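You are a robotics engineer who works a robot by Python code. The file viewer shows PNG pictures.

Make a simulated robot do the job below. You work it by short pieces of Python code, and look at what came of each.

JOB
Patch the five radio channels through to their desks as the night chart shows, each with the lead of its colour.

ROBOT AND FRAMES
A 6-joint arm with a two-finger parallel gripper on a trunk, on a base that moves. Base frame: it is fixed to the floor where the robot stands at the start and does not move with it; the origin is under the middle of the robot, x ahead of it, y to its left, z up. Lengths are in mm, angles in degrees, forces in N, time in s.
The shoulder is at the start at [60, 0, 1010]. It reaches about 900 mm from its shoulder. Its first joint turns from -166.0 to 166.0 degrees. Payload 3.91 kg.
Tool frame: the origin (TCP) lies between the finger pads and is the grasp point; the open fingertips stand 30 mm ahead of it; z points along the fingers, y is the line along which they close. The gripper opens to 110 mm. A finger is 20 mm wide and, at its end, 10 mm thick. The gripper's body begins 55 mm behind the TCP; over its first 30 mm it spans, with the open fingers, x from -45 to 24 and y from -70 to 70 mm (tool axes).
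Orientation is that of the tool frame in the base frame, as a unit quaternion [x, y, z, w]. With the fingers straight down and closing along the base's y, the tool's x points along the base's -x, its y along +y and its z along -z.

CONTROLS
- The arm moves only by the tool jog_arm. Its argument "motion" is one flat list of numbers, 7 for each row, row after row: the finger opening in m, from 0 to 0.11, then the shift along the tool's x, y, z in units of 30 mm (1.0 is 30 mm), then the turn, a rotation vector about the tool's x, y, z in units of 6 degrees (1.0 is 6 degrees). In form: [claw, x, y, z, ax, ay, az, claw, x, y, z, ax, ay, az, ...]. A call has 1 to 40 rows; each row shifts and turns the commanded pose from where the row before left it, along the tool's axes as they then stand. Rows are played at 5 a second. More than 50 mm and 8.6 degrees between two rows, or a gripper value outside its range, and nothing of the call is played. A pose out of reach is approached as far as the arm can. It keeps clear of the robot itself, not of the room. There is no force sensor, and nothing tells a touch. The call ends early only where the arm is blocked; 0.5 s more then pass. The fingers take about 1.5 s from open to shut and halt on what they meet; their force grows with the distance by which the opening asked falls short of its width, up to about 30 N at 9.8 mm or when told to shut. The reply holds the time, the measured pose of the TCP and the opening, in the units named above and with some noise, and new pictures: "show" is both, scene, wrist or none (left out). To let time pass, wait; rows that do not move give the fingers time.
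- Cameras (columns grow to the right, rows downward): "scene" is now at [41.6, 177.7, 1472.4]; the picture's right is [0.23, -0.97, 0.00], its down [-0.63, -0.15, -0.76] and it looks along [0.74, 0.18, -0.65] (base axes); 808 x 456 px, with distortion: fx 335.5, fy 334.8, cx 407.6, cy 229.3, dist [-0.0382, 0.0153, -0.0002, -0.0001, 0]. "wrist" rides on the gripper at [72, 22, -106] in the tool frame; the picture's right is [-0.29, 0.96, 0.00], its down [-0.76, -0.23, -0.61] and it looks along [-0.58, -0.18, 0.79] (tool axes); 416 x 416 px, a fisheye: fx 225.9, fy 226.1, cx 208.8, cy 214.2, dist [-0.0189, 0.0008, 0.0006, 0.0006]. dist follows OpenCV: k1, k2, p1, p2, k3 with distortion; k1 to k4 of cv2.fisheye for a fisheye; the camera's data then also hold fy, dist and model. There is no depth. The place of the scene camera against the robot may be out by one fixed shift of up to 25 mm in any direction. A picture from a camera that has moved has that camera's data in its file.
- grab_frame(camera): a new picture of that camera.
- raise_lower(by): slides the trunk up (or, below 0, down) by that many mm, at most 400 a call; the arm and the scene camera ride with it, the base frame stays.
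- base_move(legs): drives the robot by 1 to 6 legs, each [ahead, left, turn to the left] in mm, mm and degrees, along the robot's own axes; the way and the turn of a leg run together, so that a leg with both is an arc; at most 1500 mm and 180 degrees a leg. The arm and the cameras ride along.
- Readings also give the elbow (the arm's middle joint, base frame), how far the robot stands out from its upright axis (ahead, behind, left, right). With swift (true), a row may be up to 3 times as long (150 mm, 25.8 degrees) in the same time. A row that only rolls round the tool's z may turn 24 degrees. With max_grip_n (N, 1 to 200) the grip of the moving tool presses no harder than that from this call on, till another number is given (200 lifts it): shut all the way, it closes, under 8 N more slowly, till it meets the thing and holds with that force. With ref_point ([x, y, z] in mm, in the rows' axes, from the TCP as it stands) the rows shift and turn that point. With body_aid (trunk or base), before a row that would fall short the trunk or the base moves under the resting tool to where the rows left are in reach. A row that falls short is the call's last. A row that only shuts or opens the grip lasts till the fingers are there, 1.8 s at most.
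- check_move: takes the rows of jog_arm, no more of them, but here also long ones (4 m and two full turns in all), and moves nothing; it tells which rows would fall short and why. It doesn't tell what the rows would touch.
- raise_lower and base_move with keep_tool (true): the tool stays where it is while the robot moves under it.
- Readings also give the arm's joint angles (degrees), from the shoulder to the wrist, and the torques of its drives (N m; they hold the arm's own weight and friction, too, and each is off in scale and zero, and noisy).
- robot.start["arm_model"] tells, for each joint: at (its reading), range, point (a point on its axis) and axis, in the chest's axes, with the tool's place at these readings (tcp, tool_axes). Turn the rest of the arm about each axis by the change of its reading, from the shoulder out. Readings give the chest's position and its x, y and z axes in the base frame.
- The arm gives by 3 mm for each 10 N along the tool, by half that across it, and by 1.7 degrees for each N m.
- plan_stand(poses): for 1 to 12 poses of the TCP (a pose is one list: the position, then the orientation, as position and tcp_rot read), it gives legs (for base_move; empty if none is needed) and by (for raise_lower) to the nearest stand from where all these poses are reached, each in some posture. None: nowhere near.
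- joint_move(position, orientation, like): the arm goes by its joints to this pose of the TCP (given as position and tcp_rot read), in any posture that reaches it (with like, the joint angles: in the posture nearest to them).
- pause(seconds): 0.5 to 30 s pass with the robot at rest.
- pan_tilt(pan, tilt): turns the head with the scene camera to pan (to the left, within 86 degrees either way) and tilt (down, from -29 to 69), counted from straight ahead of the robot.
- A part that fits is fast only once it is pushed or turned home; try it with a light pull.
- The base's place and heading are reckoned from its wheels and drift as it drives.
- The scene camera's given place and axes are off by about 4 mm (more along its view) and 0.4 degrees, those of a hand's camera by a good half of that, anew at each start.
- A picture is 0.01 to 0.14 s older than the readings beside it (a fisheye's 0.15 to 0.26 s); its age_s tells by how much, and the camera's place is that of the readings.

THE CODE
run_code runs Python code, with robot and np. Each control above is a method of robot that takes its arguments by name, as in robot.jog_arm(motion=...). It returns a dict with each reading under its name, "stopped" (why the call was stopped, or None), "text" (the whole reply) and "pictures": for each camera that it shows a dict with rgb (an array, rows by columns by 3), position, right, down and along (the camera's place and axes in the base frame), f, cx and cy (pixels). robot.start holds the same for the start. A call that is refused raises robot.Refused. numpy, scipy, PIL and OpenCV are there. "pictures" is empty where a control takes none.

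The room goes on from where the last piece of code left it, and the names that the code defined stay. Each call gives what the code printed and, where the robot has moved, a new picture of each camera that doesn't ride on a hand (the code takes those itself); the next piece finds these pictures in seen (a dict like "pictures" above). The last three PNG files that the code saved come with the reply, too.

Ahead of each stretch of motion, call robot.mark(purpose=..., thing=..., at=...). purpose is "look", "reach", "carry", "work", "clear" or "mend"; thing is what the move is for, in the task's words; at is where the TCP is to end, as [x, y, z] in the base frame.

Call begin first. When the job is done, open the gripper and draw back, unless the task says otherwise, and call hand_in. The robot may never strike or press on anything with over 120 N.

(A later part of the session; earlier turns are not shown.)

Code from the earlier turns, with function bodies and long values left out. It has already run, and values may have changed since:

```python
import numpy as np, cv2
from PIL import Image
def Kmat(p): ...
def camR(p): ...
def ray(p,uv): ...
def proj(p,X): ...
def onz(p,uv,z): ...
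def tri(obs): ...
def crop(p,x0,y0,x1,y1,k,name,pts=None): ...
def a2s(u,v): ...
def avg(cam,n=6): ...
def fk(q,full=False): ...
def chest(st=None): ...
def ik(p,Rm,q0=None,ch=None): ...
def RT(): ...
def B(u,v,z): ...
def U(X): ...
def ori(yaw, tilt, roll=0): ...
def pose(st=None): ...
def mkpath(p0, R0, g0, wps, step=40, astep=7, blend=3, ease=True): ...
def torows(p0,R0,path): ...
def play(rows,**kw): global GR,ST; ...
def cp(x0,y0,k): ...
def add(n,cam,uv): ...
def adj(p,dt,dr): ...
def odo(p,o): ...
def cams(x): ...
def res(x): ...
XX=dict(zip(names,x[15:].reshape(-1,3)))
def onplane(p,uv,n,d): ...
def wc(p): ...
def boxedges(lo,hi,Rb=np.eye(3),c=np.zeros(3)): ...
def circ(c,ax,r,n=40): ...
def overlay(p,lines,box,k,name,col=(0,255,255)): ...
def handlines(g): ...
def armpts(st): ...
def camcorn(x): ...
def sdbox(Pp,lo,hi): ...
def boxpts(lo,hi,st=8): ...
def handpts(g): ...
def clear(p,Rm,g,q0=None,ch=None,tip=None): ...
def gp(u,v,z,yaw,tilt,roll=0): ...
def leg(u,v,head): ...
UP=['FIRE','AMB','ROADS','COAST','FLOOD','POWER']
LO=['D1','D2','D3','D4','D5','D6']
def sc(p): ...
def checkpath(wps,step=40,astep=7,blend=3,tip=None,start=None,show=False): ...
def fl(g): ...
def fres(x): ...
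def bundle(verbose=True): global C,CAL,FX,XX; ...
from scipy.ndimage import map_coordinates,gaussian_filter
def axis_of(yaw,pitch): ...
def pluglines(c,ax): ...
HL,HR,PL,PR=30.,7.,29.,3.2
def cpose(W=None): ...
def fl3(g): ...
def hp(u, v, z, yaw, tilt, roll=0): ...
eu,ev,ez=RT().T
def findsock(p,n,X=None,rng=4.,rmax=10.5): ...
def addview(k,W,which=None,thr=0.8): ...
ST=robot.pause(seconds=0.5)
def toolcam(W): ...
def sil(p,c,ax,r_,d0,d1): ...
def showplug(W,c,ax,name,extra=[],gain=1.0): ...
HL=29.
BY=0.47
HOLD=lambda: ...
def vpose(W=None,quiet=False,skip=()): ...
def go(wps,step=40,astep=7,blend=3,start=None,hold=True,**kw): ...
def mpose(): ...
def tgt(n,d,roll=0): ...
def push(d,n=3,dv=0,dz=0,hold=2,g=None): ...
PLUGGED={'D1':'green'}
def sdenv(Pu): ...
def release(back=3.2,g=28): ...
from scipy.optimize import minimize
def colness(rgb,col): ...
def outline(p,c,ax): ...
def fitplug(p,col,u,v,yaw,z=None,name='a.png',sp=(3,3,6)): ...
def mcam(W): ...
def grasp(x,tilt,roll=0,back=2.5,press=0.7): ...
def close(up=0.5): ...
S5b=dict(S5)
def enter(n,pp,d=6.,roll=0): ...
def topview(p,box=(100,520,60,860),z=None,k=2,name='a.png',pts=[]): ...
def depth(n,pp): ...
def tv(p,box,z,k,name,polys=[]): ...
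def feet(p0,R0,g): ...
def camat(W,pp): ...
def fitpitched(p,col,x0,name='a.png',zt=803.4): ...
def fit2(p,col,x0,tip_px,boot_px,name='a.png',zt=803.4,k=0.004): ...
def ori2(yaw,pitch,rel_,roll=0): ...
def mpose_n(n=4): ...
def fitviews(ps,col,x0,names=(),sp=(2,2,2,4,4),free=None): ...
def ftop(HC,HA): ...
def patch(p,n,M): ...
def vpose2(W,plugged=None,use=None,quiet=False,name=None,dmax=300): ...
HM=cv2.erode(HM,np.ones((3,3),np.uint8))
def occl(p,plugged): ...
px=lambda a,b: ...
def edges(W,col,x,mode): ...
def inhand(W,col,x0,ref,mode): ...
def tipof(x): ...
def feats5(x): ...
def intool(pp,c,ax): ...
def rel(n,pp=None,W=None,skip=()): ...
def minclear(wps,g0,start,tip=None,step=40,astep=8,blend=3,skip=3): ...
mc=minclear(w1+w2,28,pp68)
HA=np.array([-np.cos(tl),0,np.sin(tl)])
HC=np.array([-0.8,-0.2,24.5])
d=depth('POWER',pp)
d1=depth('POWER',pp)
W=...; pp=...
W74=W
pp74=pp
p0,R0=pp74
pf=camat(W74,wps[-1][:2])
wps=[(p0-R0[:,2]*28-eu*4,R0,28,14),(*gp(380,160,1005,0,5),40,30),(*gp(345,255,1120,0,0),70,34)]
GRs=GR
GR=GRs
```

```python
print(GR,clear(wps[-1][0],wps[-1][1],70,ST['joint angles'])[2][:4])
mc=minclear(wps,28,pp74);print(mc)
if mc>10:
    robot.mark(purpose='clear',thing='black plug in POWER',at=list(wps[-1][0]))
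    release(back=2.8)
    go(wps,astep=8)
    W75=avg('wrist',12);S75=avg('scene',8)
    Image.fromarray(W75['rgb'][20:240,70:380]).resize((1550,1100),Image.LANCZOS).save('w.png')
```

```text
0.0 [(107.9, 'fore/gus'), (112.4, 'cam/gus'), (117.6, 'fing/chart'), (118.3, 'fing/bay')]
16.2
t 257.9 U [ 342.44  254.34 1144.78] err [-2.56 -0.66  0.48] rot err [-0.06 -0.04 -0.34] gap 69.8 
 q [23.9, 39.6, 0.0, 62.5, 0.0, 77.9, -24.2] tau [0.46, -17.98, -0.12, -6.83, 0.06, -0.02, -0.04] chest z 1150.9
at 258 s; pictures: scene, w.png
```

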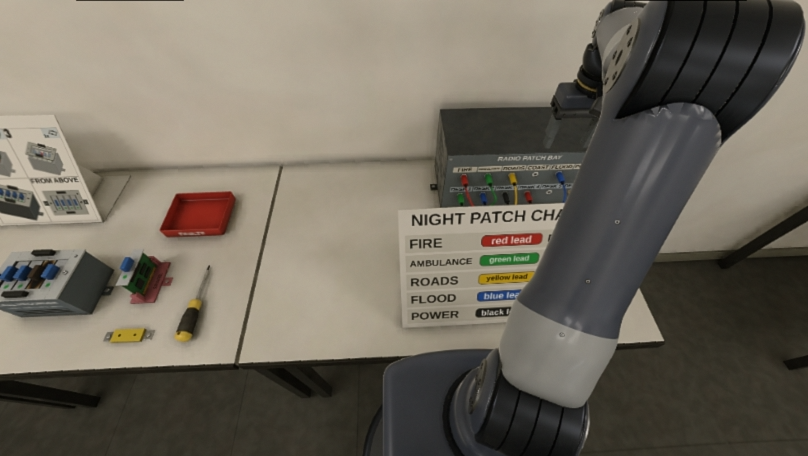

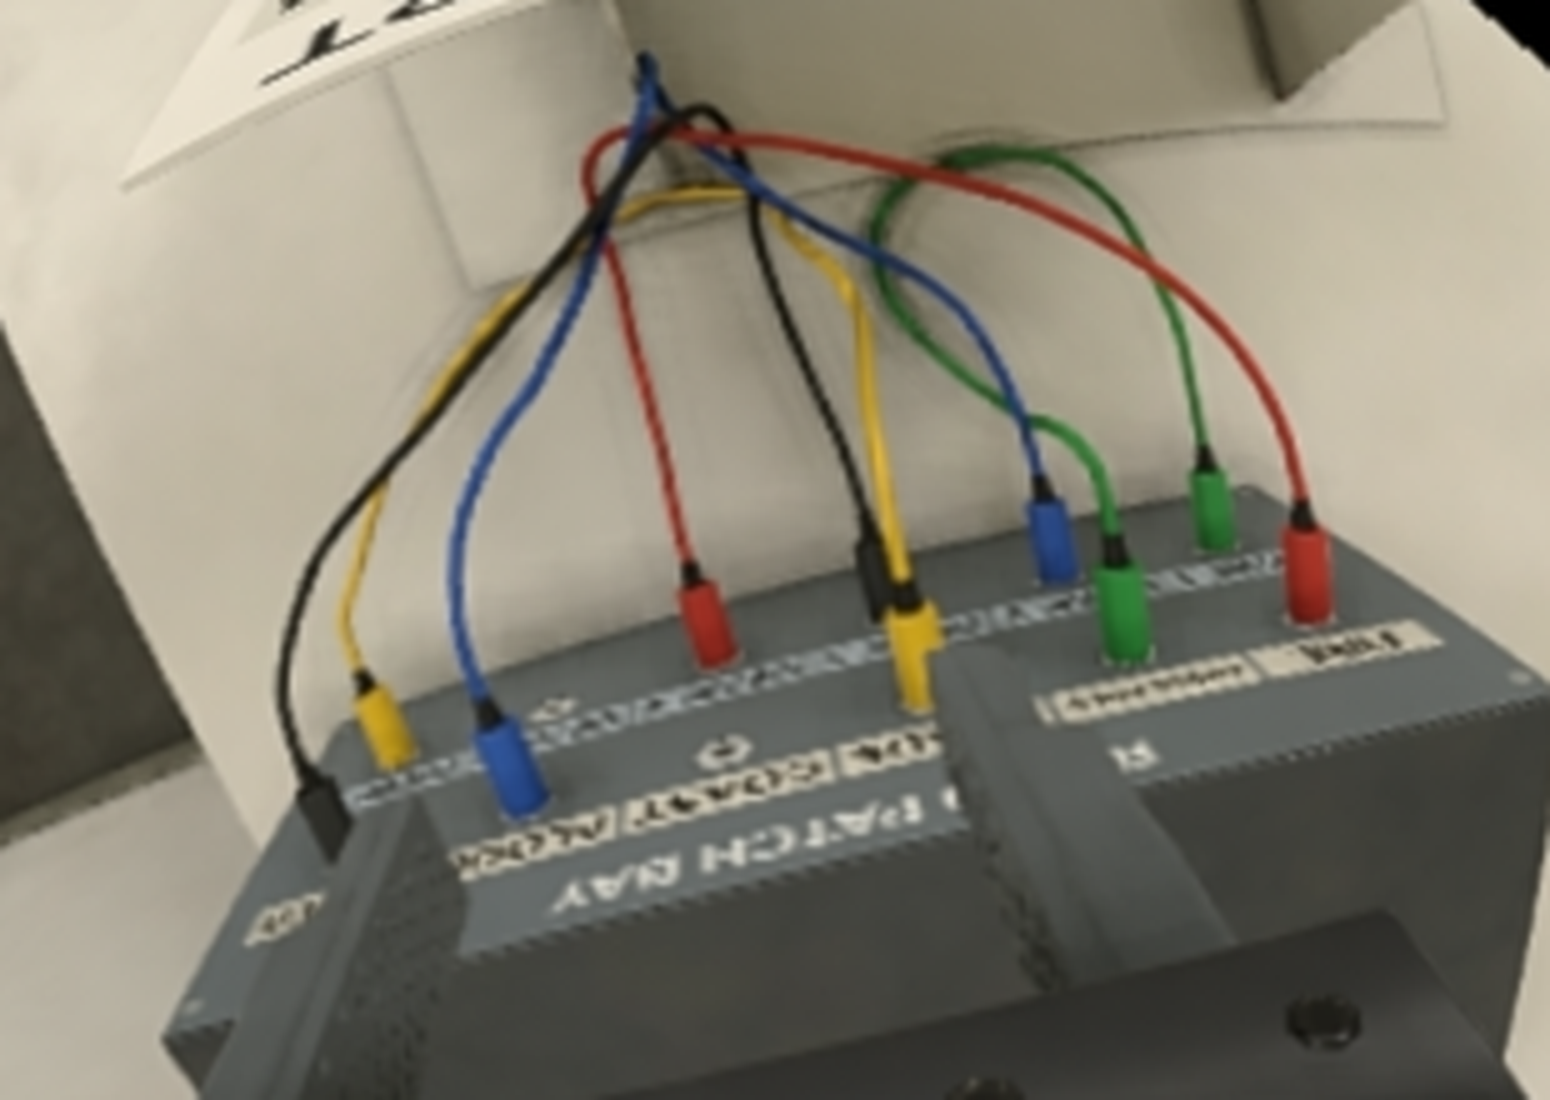

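```python
pf=camat(W75,mpose_n())
ax=axis_of(BY,0)
def pcost(p,n,d,cn):
    q,nn,w=outline(p,XX[n]-ax*(HL/2+d),ax);a=q-nn;b=q+nn
    return -((map_coordinates(cn,a.T[::-1],order=1)-map_coordinates(cn,b.T[::-1],order=1))*w).mean()
CN={c:gaussian_filter(colness(W75['rgb'],c),0.5) for c in('red','green','blue','yellow','black')}
s_=minimize(lambda t:sum(pcost(adj(pf,t,np.zeros(3)),n,0,CN[c]) for n,c in PLUGGED.items() if c!='black'),np.zeros(3),method='Nelder-Mead',options=dict(initial_simplex=np.r_[[np.zeros(3)],np.eye(3)]))
print('camera shift',s_.x@RT());pf2=adj(pf,s_.x,np.zeros(3))
ds=np.arange(-4,6,0.1)
for n,c in PLUGGED.items(): print(n,c,'stands out by %.1f mm'%ds[np.argmin([pcost(pf2,n,d,CN[c]) for d in ds])])
L=[]
for n in PLUGGED: L+=[circ(XX[n]-ax*HL,ax,HR),circ(XX[n],ax,HR)]+sil(pf2,XX[n]-ax*HL/2,ax,HR,-HL/2,HL/2)
overlay(pf2,L,(115,100,350,205),7,'a.png')
a=S5b['rgb'].astype(int);b=S75['rgb'].astype(int)
Image.fromarray(np.vstack([S5b['rgb'],S75['rgb']])).resize((1616,1824),Image.LANCZOS).save('b.png')
```

```text
camera shift [ 2.3   2.56 -1.  ]
D1 green stands out by 0.1 mm
D6 yellow stands out by -0.8 mm
D3 black stands out by 1.2 mm
ROADS yellow stands out by 0.2 mm
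D2 blue stands out by -0.2 mm
AMB green stands out by -0.5 mm
D4 red stands out by 0.2 mm
FIRE red stands out by 0.1 mm
FLOOD blue stands out by -0.1 mm
POWER black stands out by 5.9 mm
at 258 s; pictures: a.png, b.png
```

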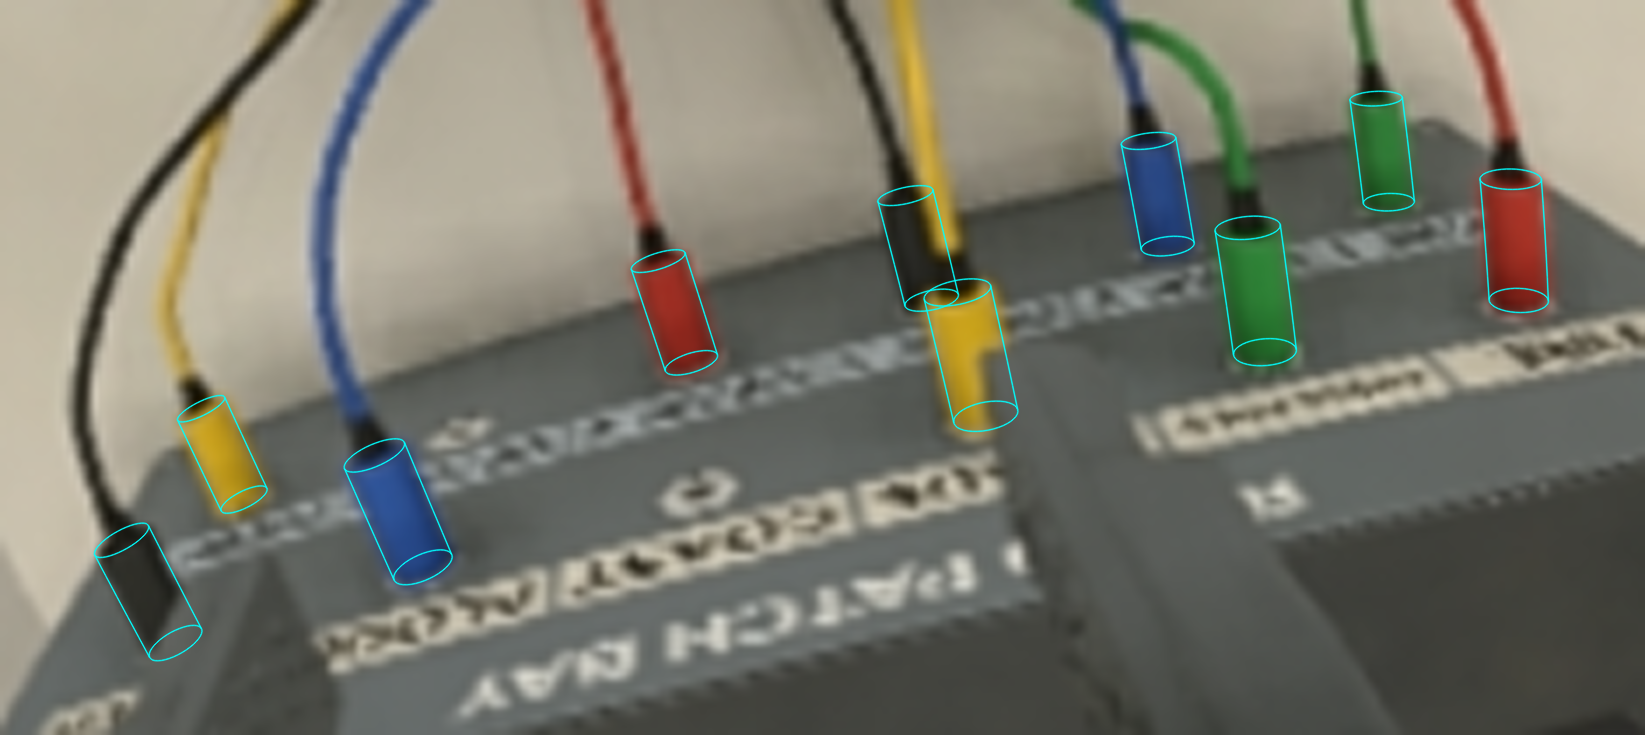

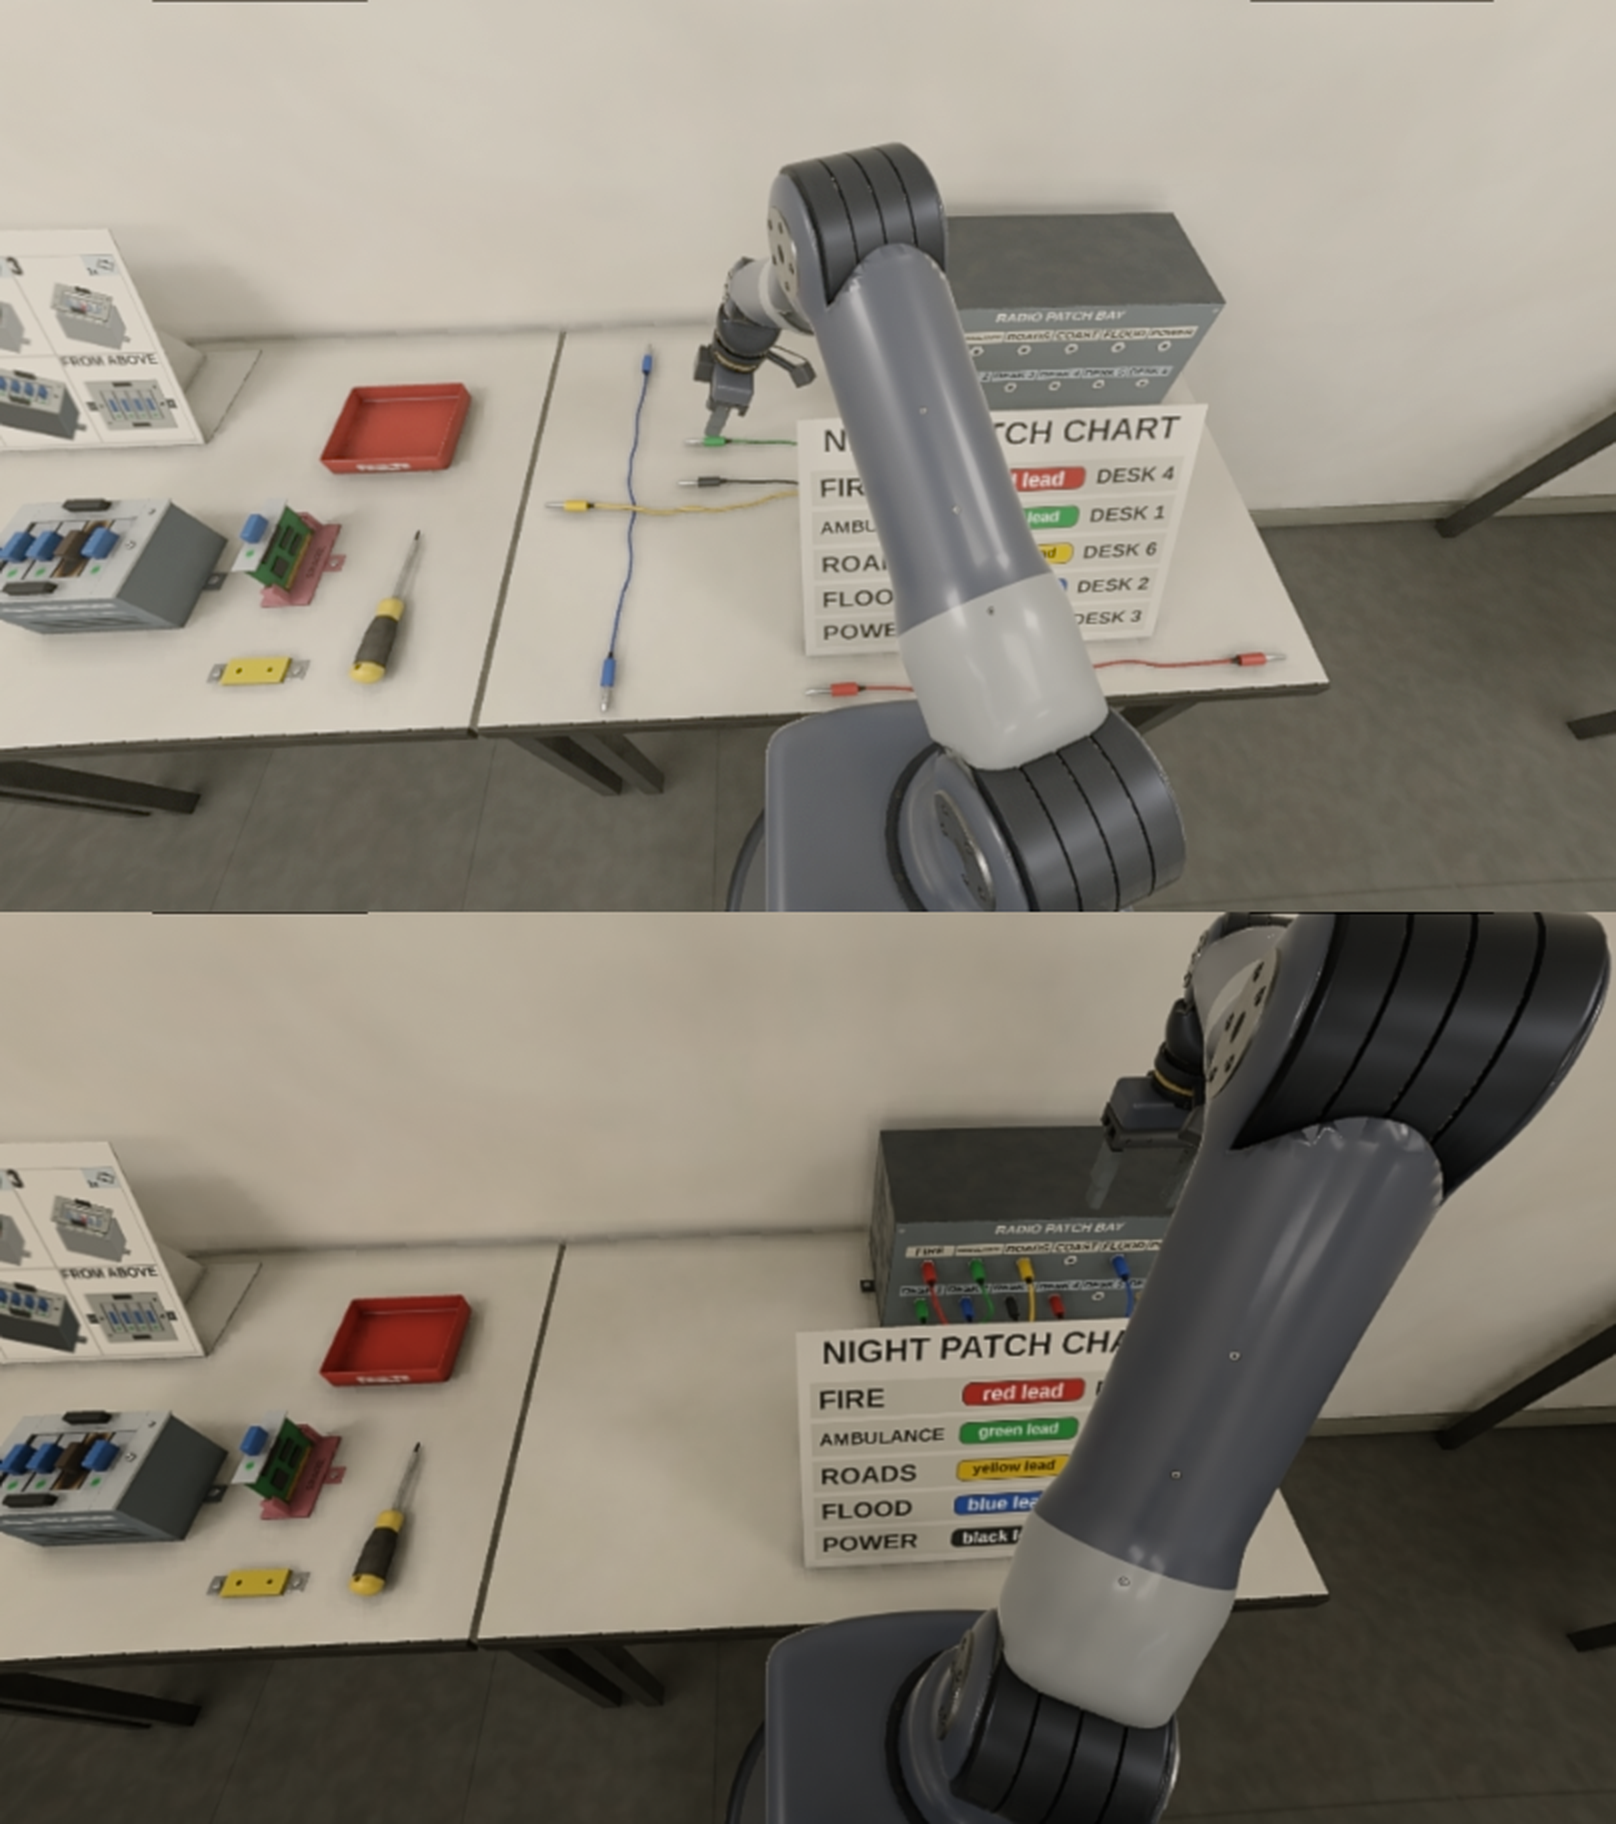

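```python
def rcost(p,n,d,cn):
    c=XX[n]-ax*(HL/2+d);q,nn,w=outline(p,c,ax);r0=proj(p,c-ax*HL/2);e=proj(p,c)-r0;e/=np.linalg.norm(e)
    w=w*(((q-r0)@e)<2.5)*((nn@e)<-0.2);a=q-nn;b=q+nn
    return -((map_coordinates(cn,a.T[::-1],order=1)-map_coordinates(cn,b.T[::-1],order=1))*w).sum()/w.sum()
for n,c in PLUGGED.items(): print(n,c,'rear end out by %.1f mm'%ds[np.argmin([rcost(pf2,n,d,CN[c]) for d in ds])])
q=dict(pf2);q['rgb']=np.clip(255*(W75['rgb']/255.)**0.6,0,255).astype(np.uint8)
for n,nm in(('POWER','a.png'),('D3','b.png')):
    m=proj(pf2,XX[n]-ax*20).astype(int)
    overlay(q,[circ(XX[n]-ax*HL,ax,HR),circ(XX[n],ax,HR),circ(XX[n]-ax*39,ax,3)]+sil(pf2,XX[n]-ax*HL/2,ax,HR,-HL/2,HL/2),(m[0]-20,m[1]-20,m[0]+20,m[1]+20),20,nm)
```

```text
D1 green rear end out by -2.3 mm
D6 yellow rear end out by -1.5 mm
D3 black rear end out by -1.4 mm
ROADS yellow rear end out by 0.7 mm
D2 blue rear end out by -2.7 mm
AMB green rear end out by -1.7 mm
D4 red rear end out by -1.8 mm
FIRE red rear end out by -1.8 mm
FLOOD blue rear end out by -1.4 mm
POWER black rear end out by -1.4 mm
at 258 s; pictures: a.png, b.png
```

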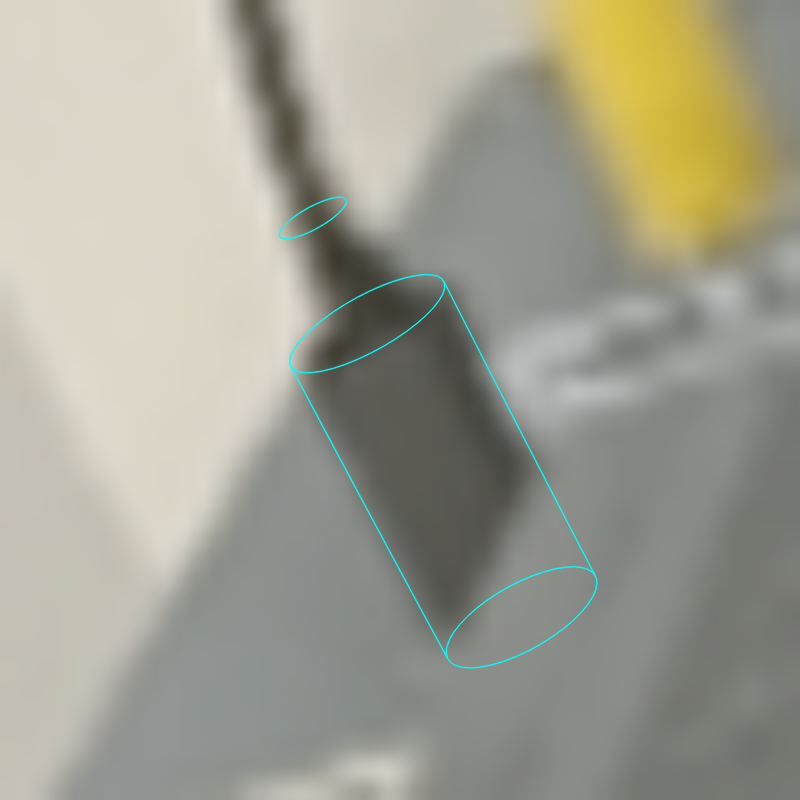

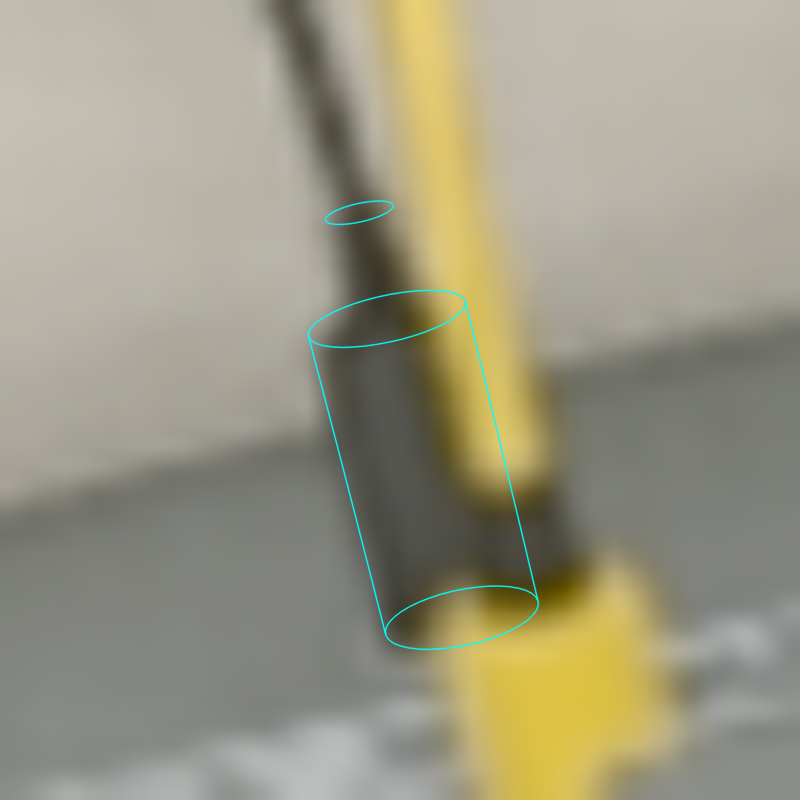

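Request:
hand_in()

```text
Handed in.
```

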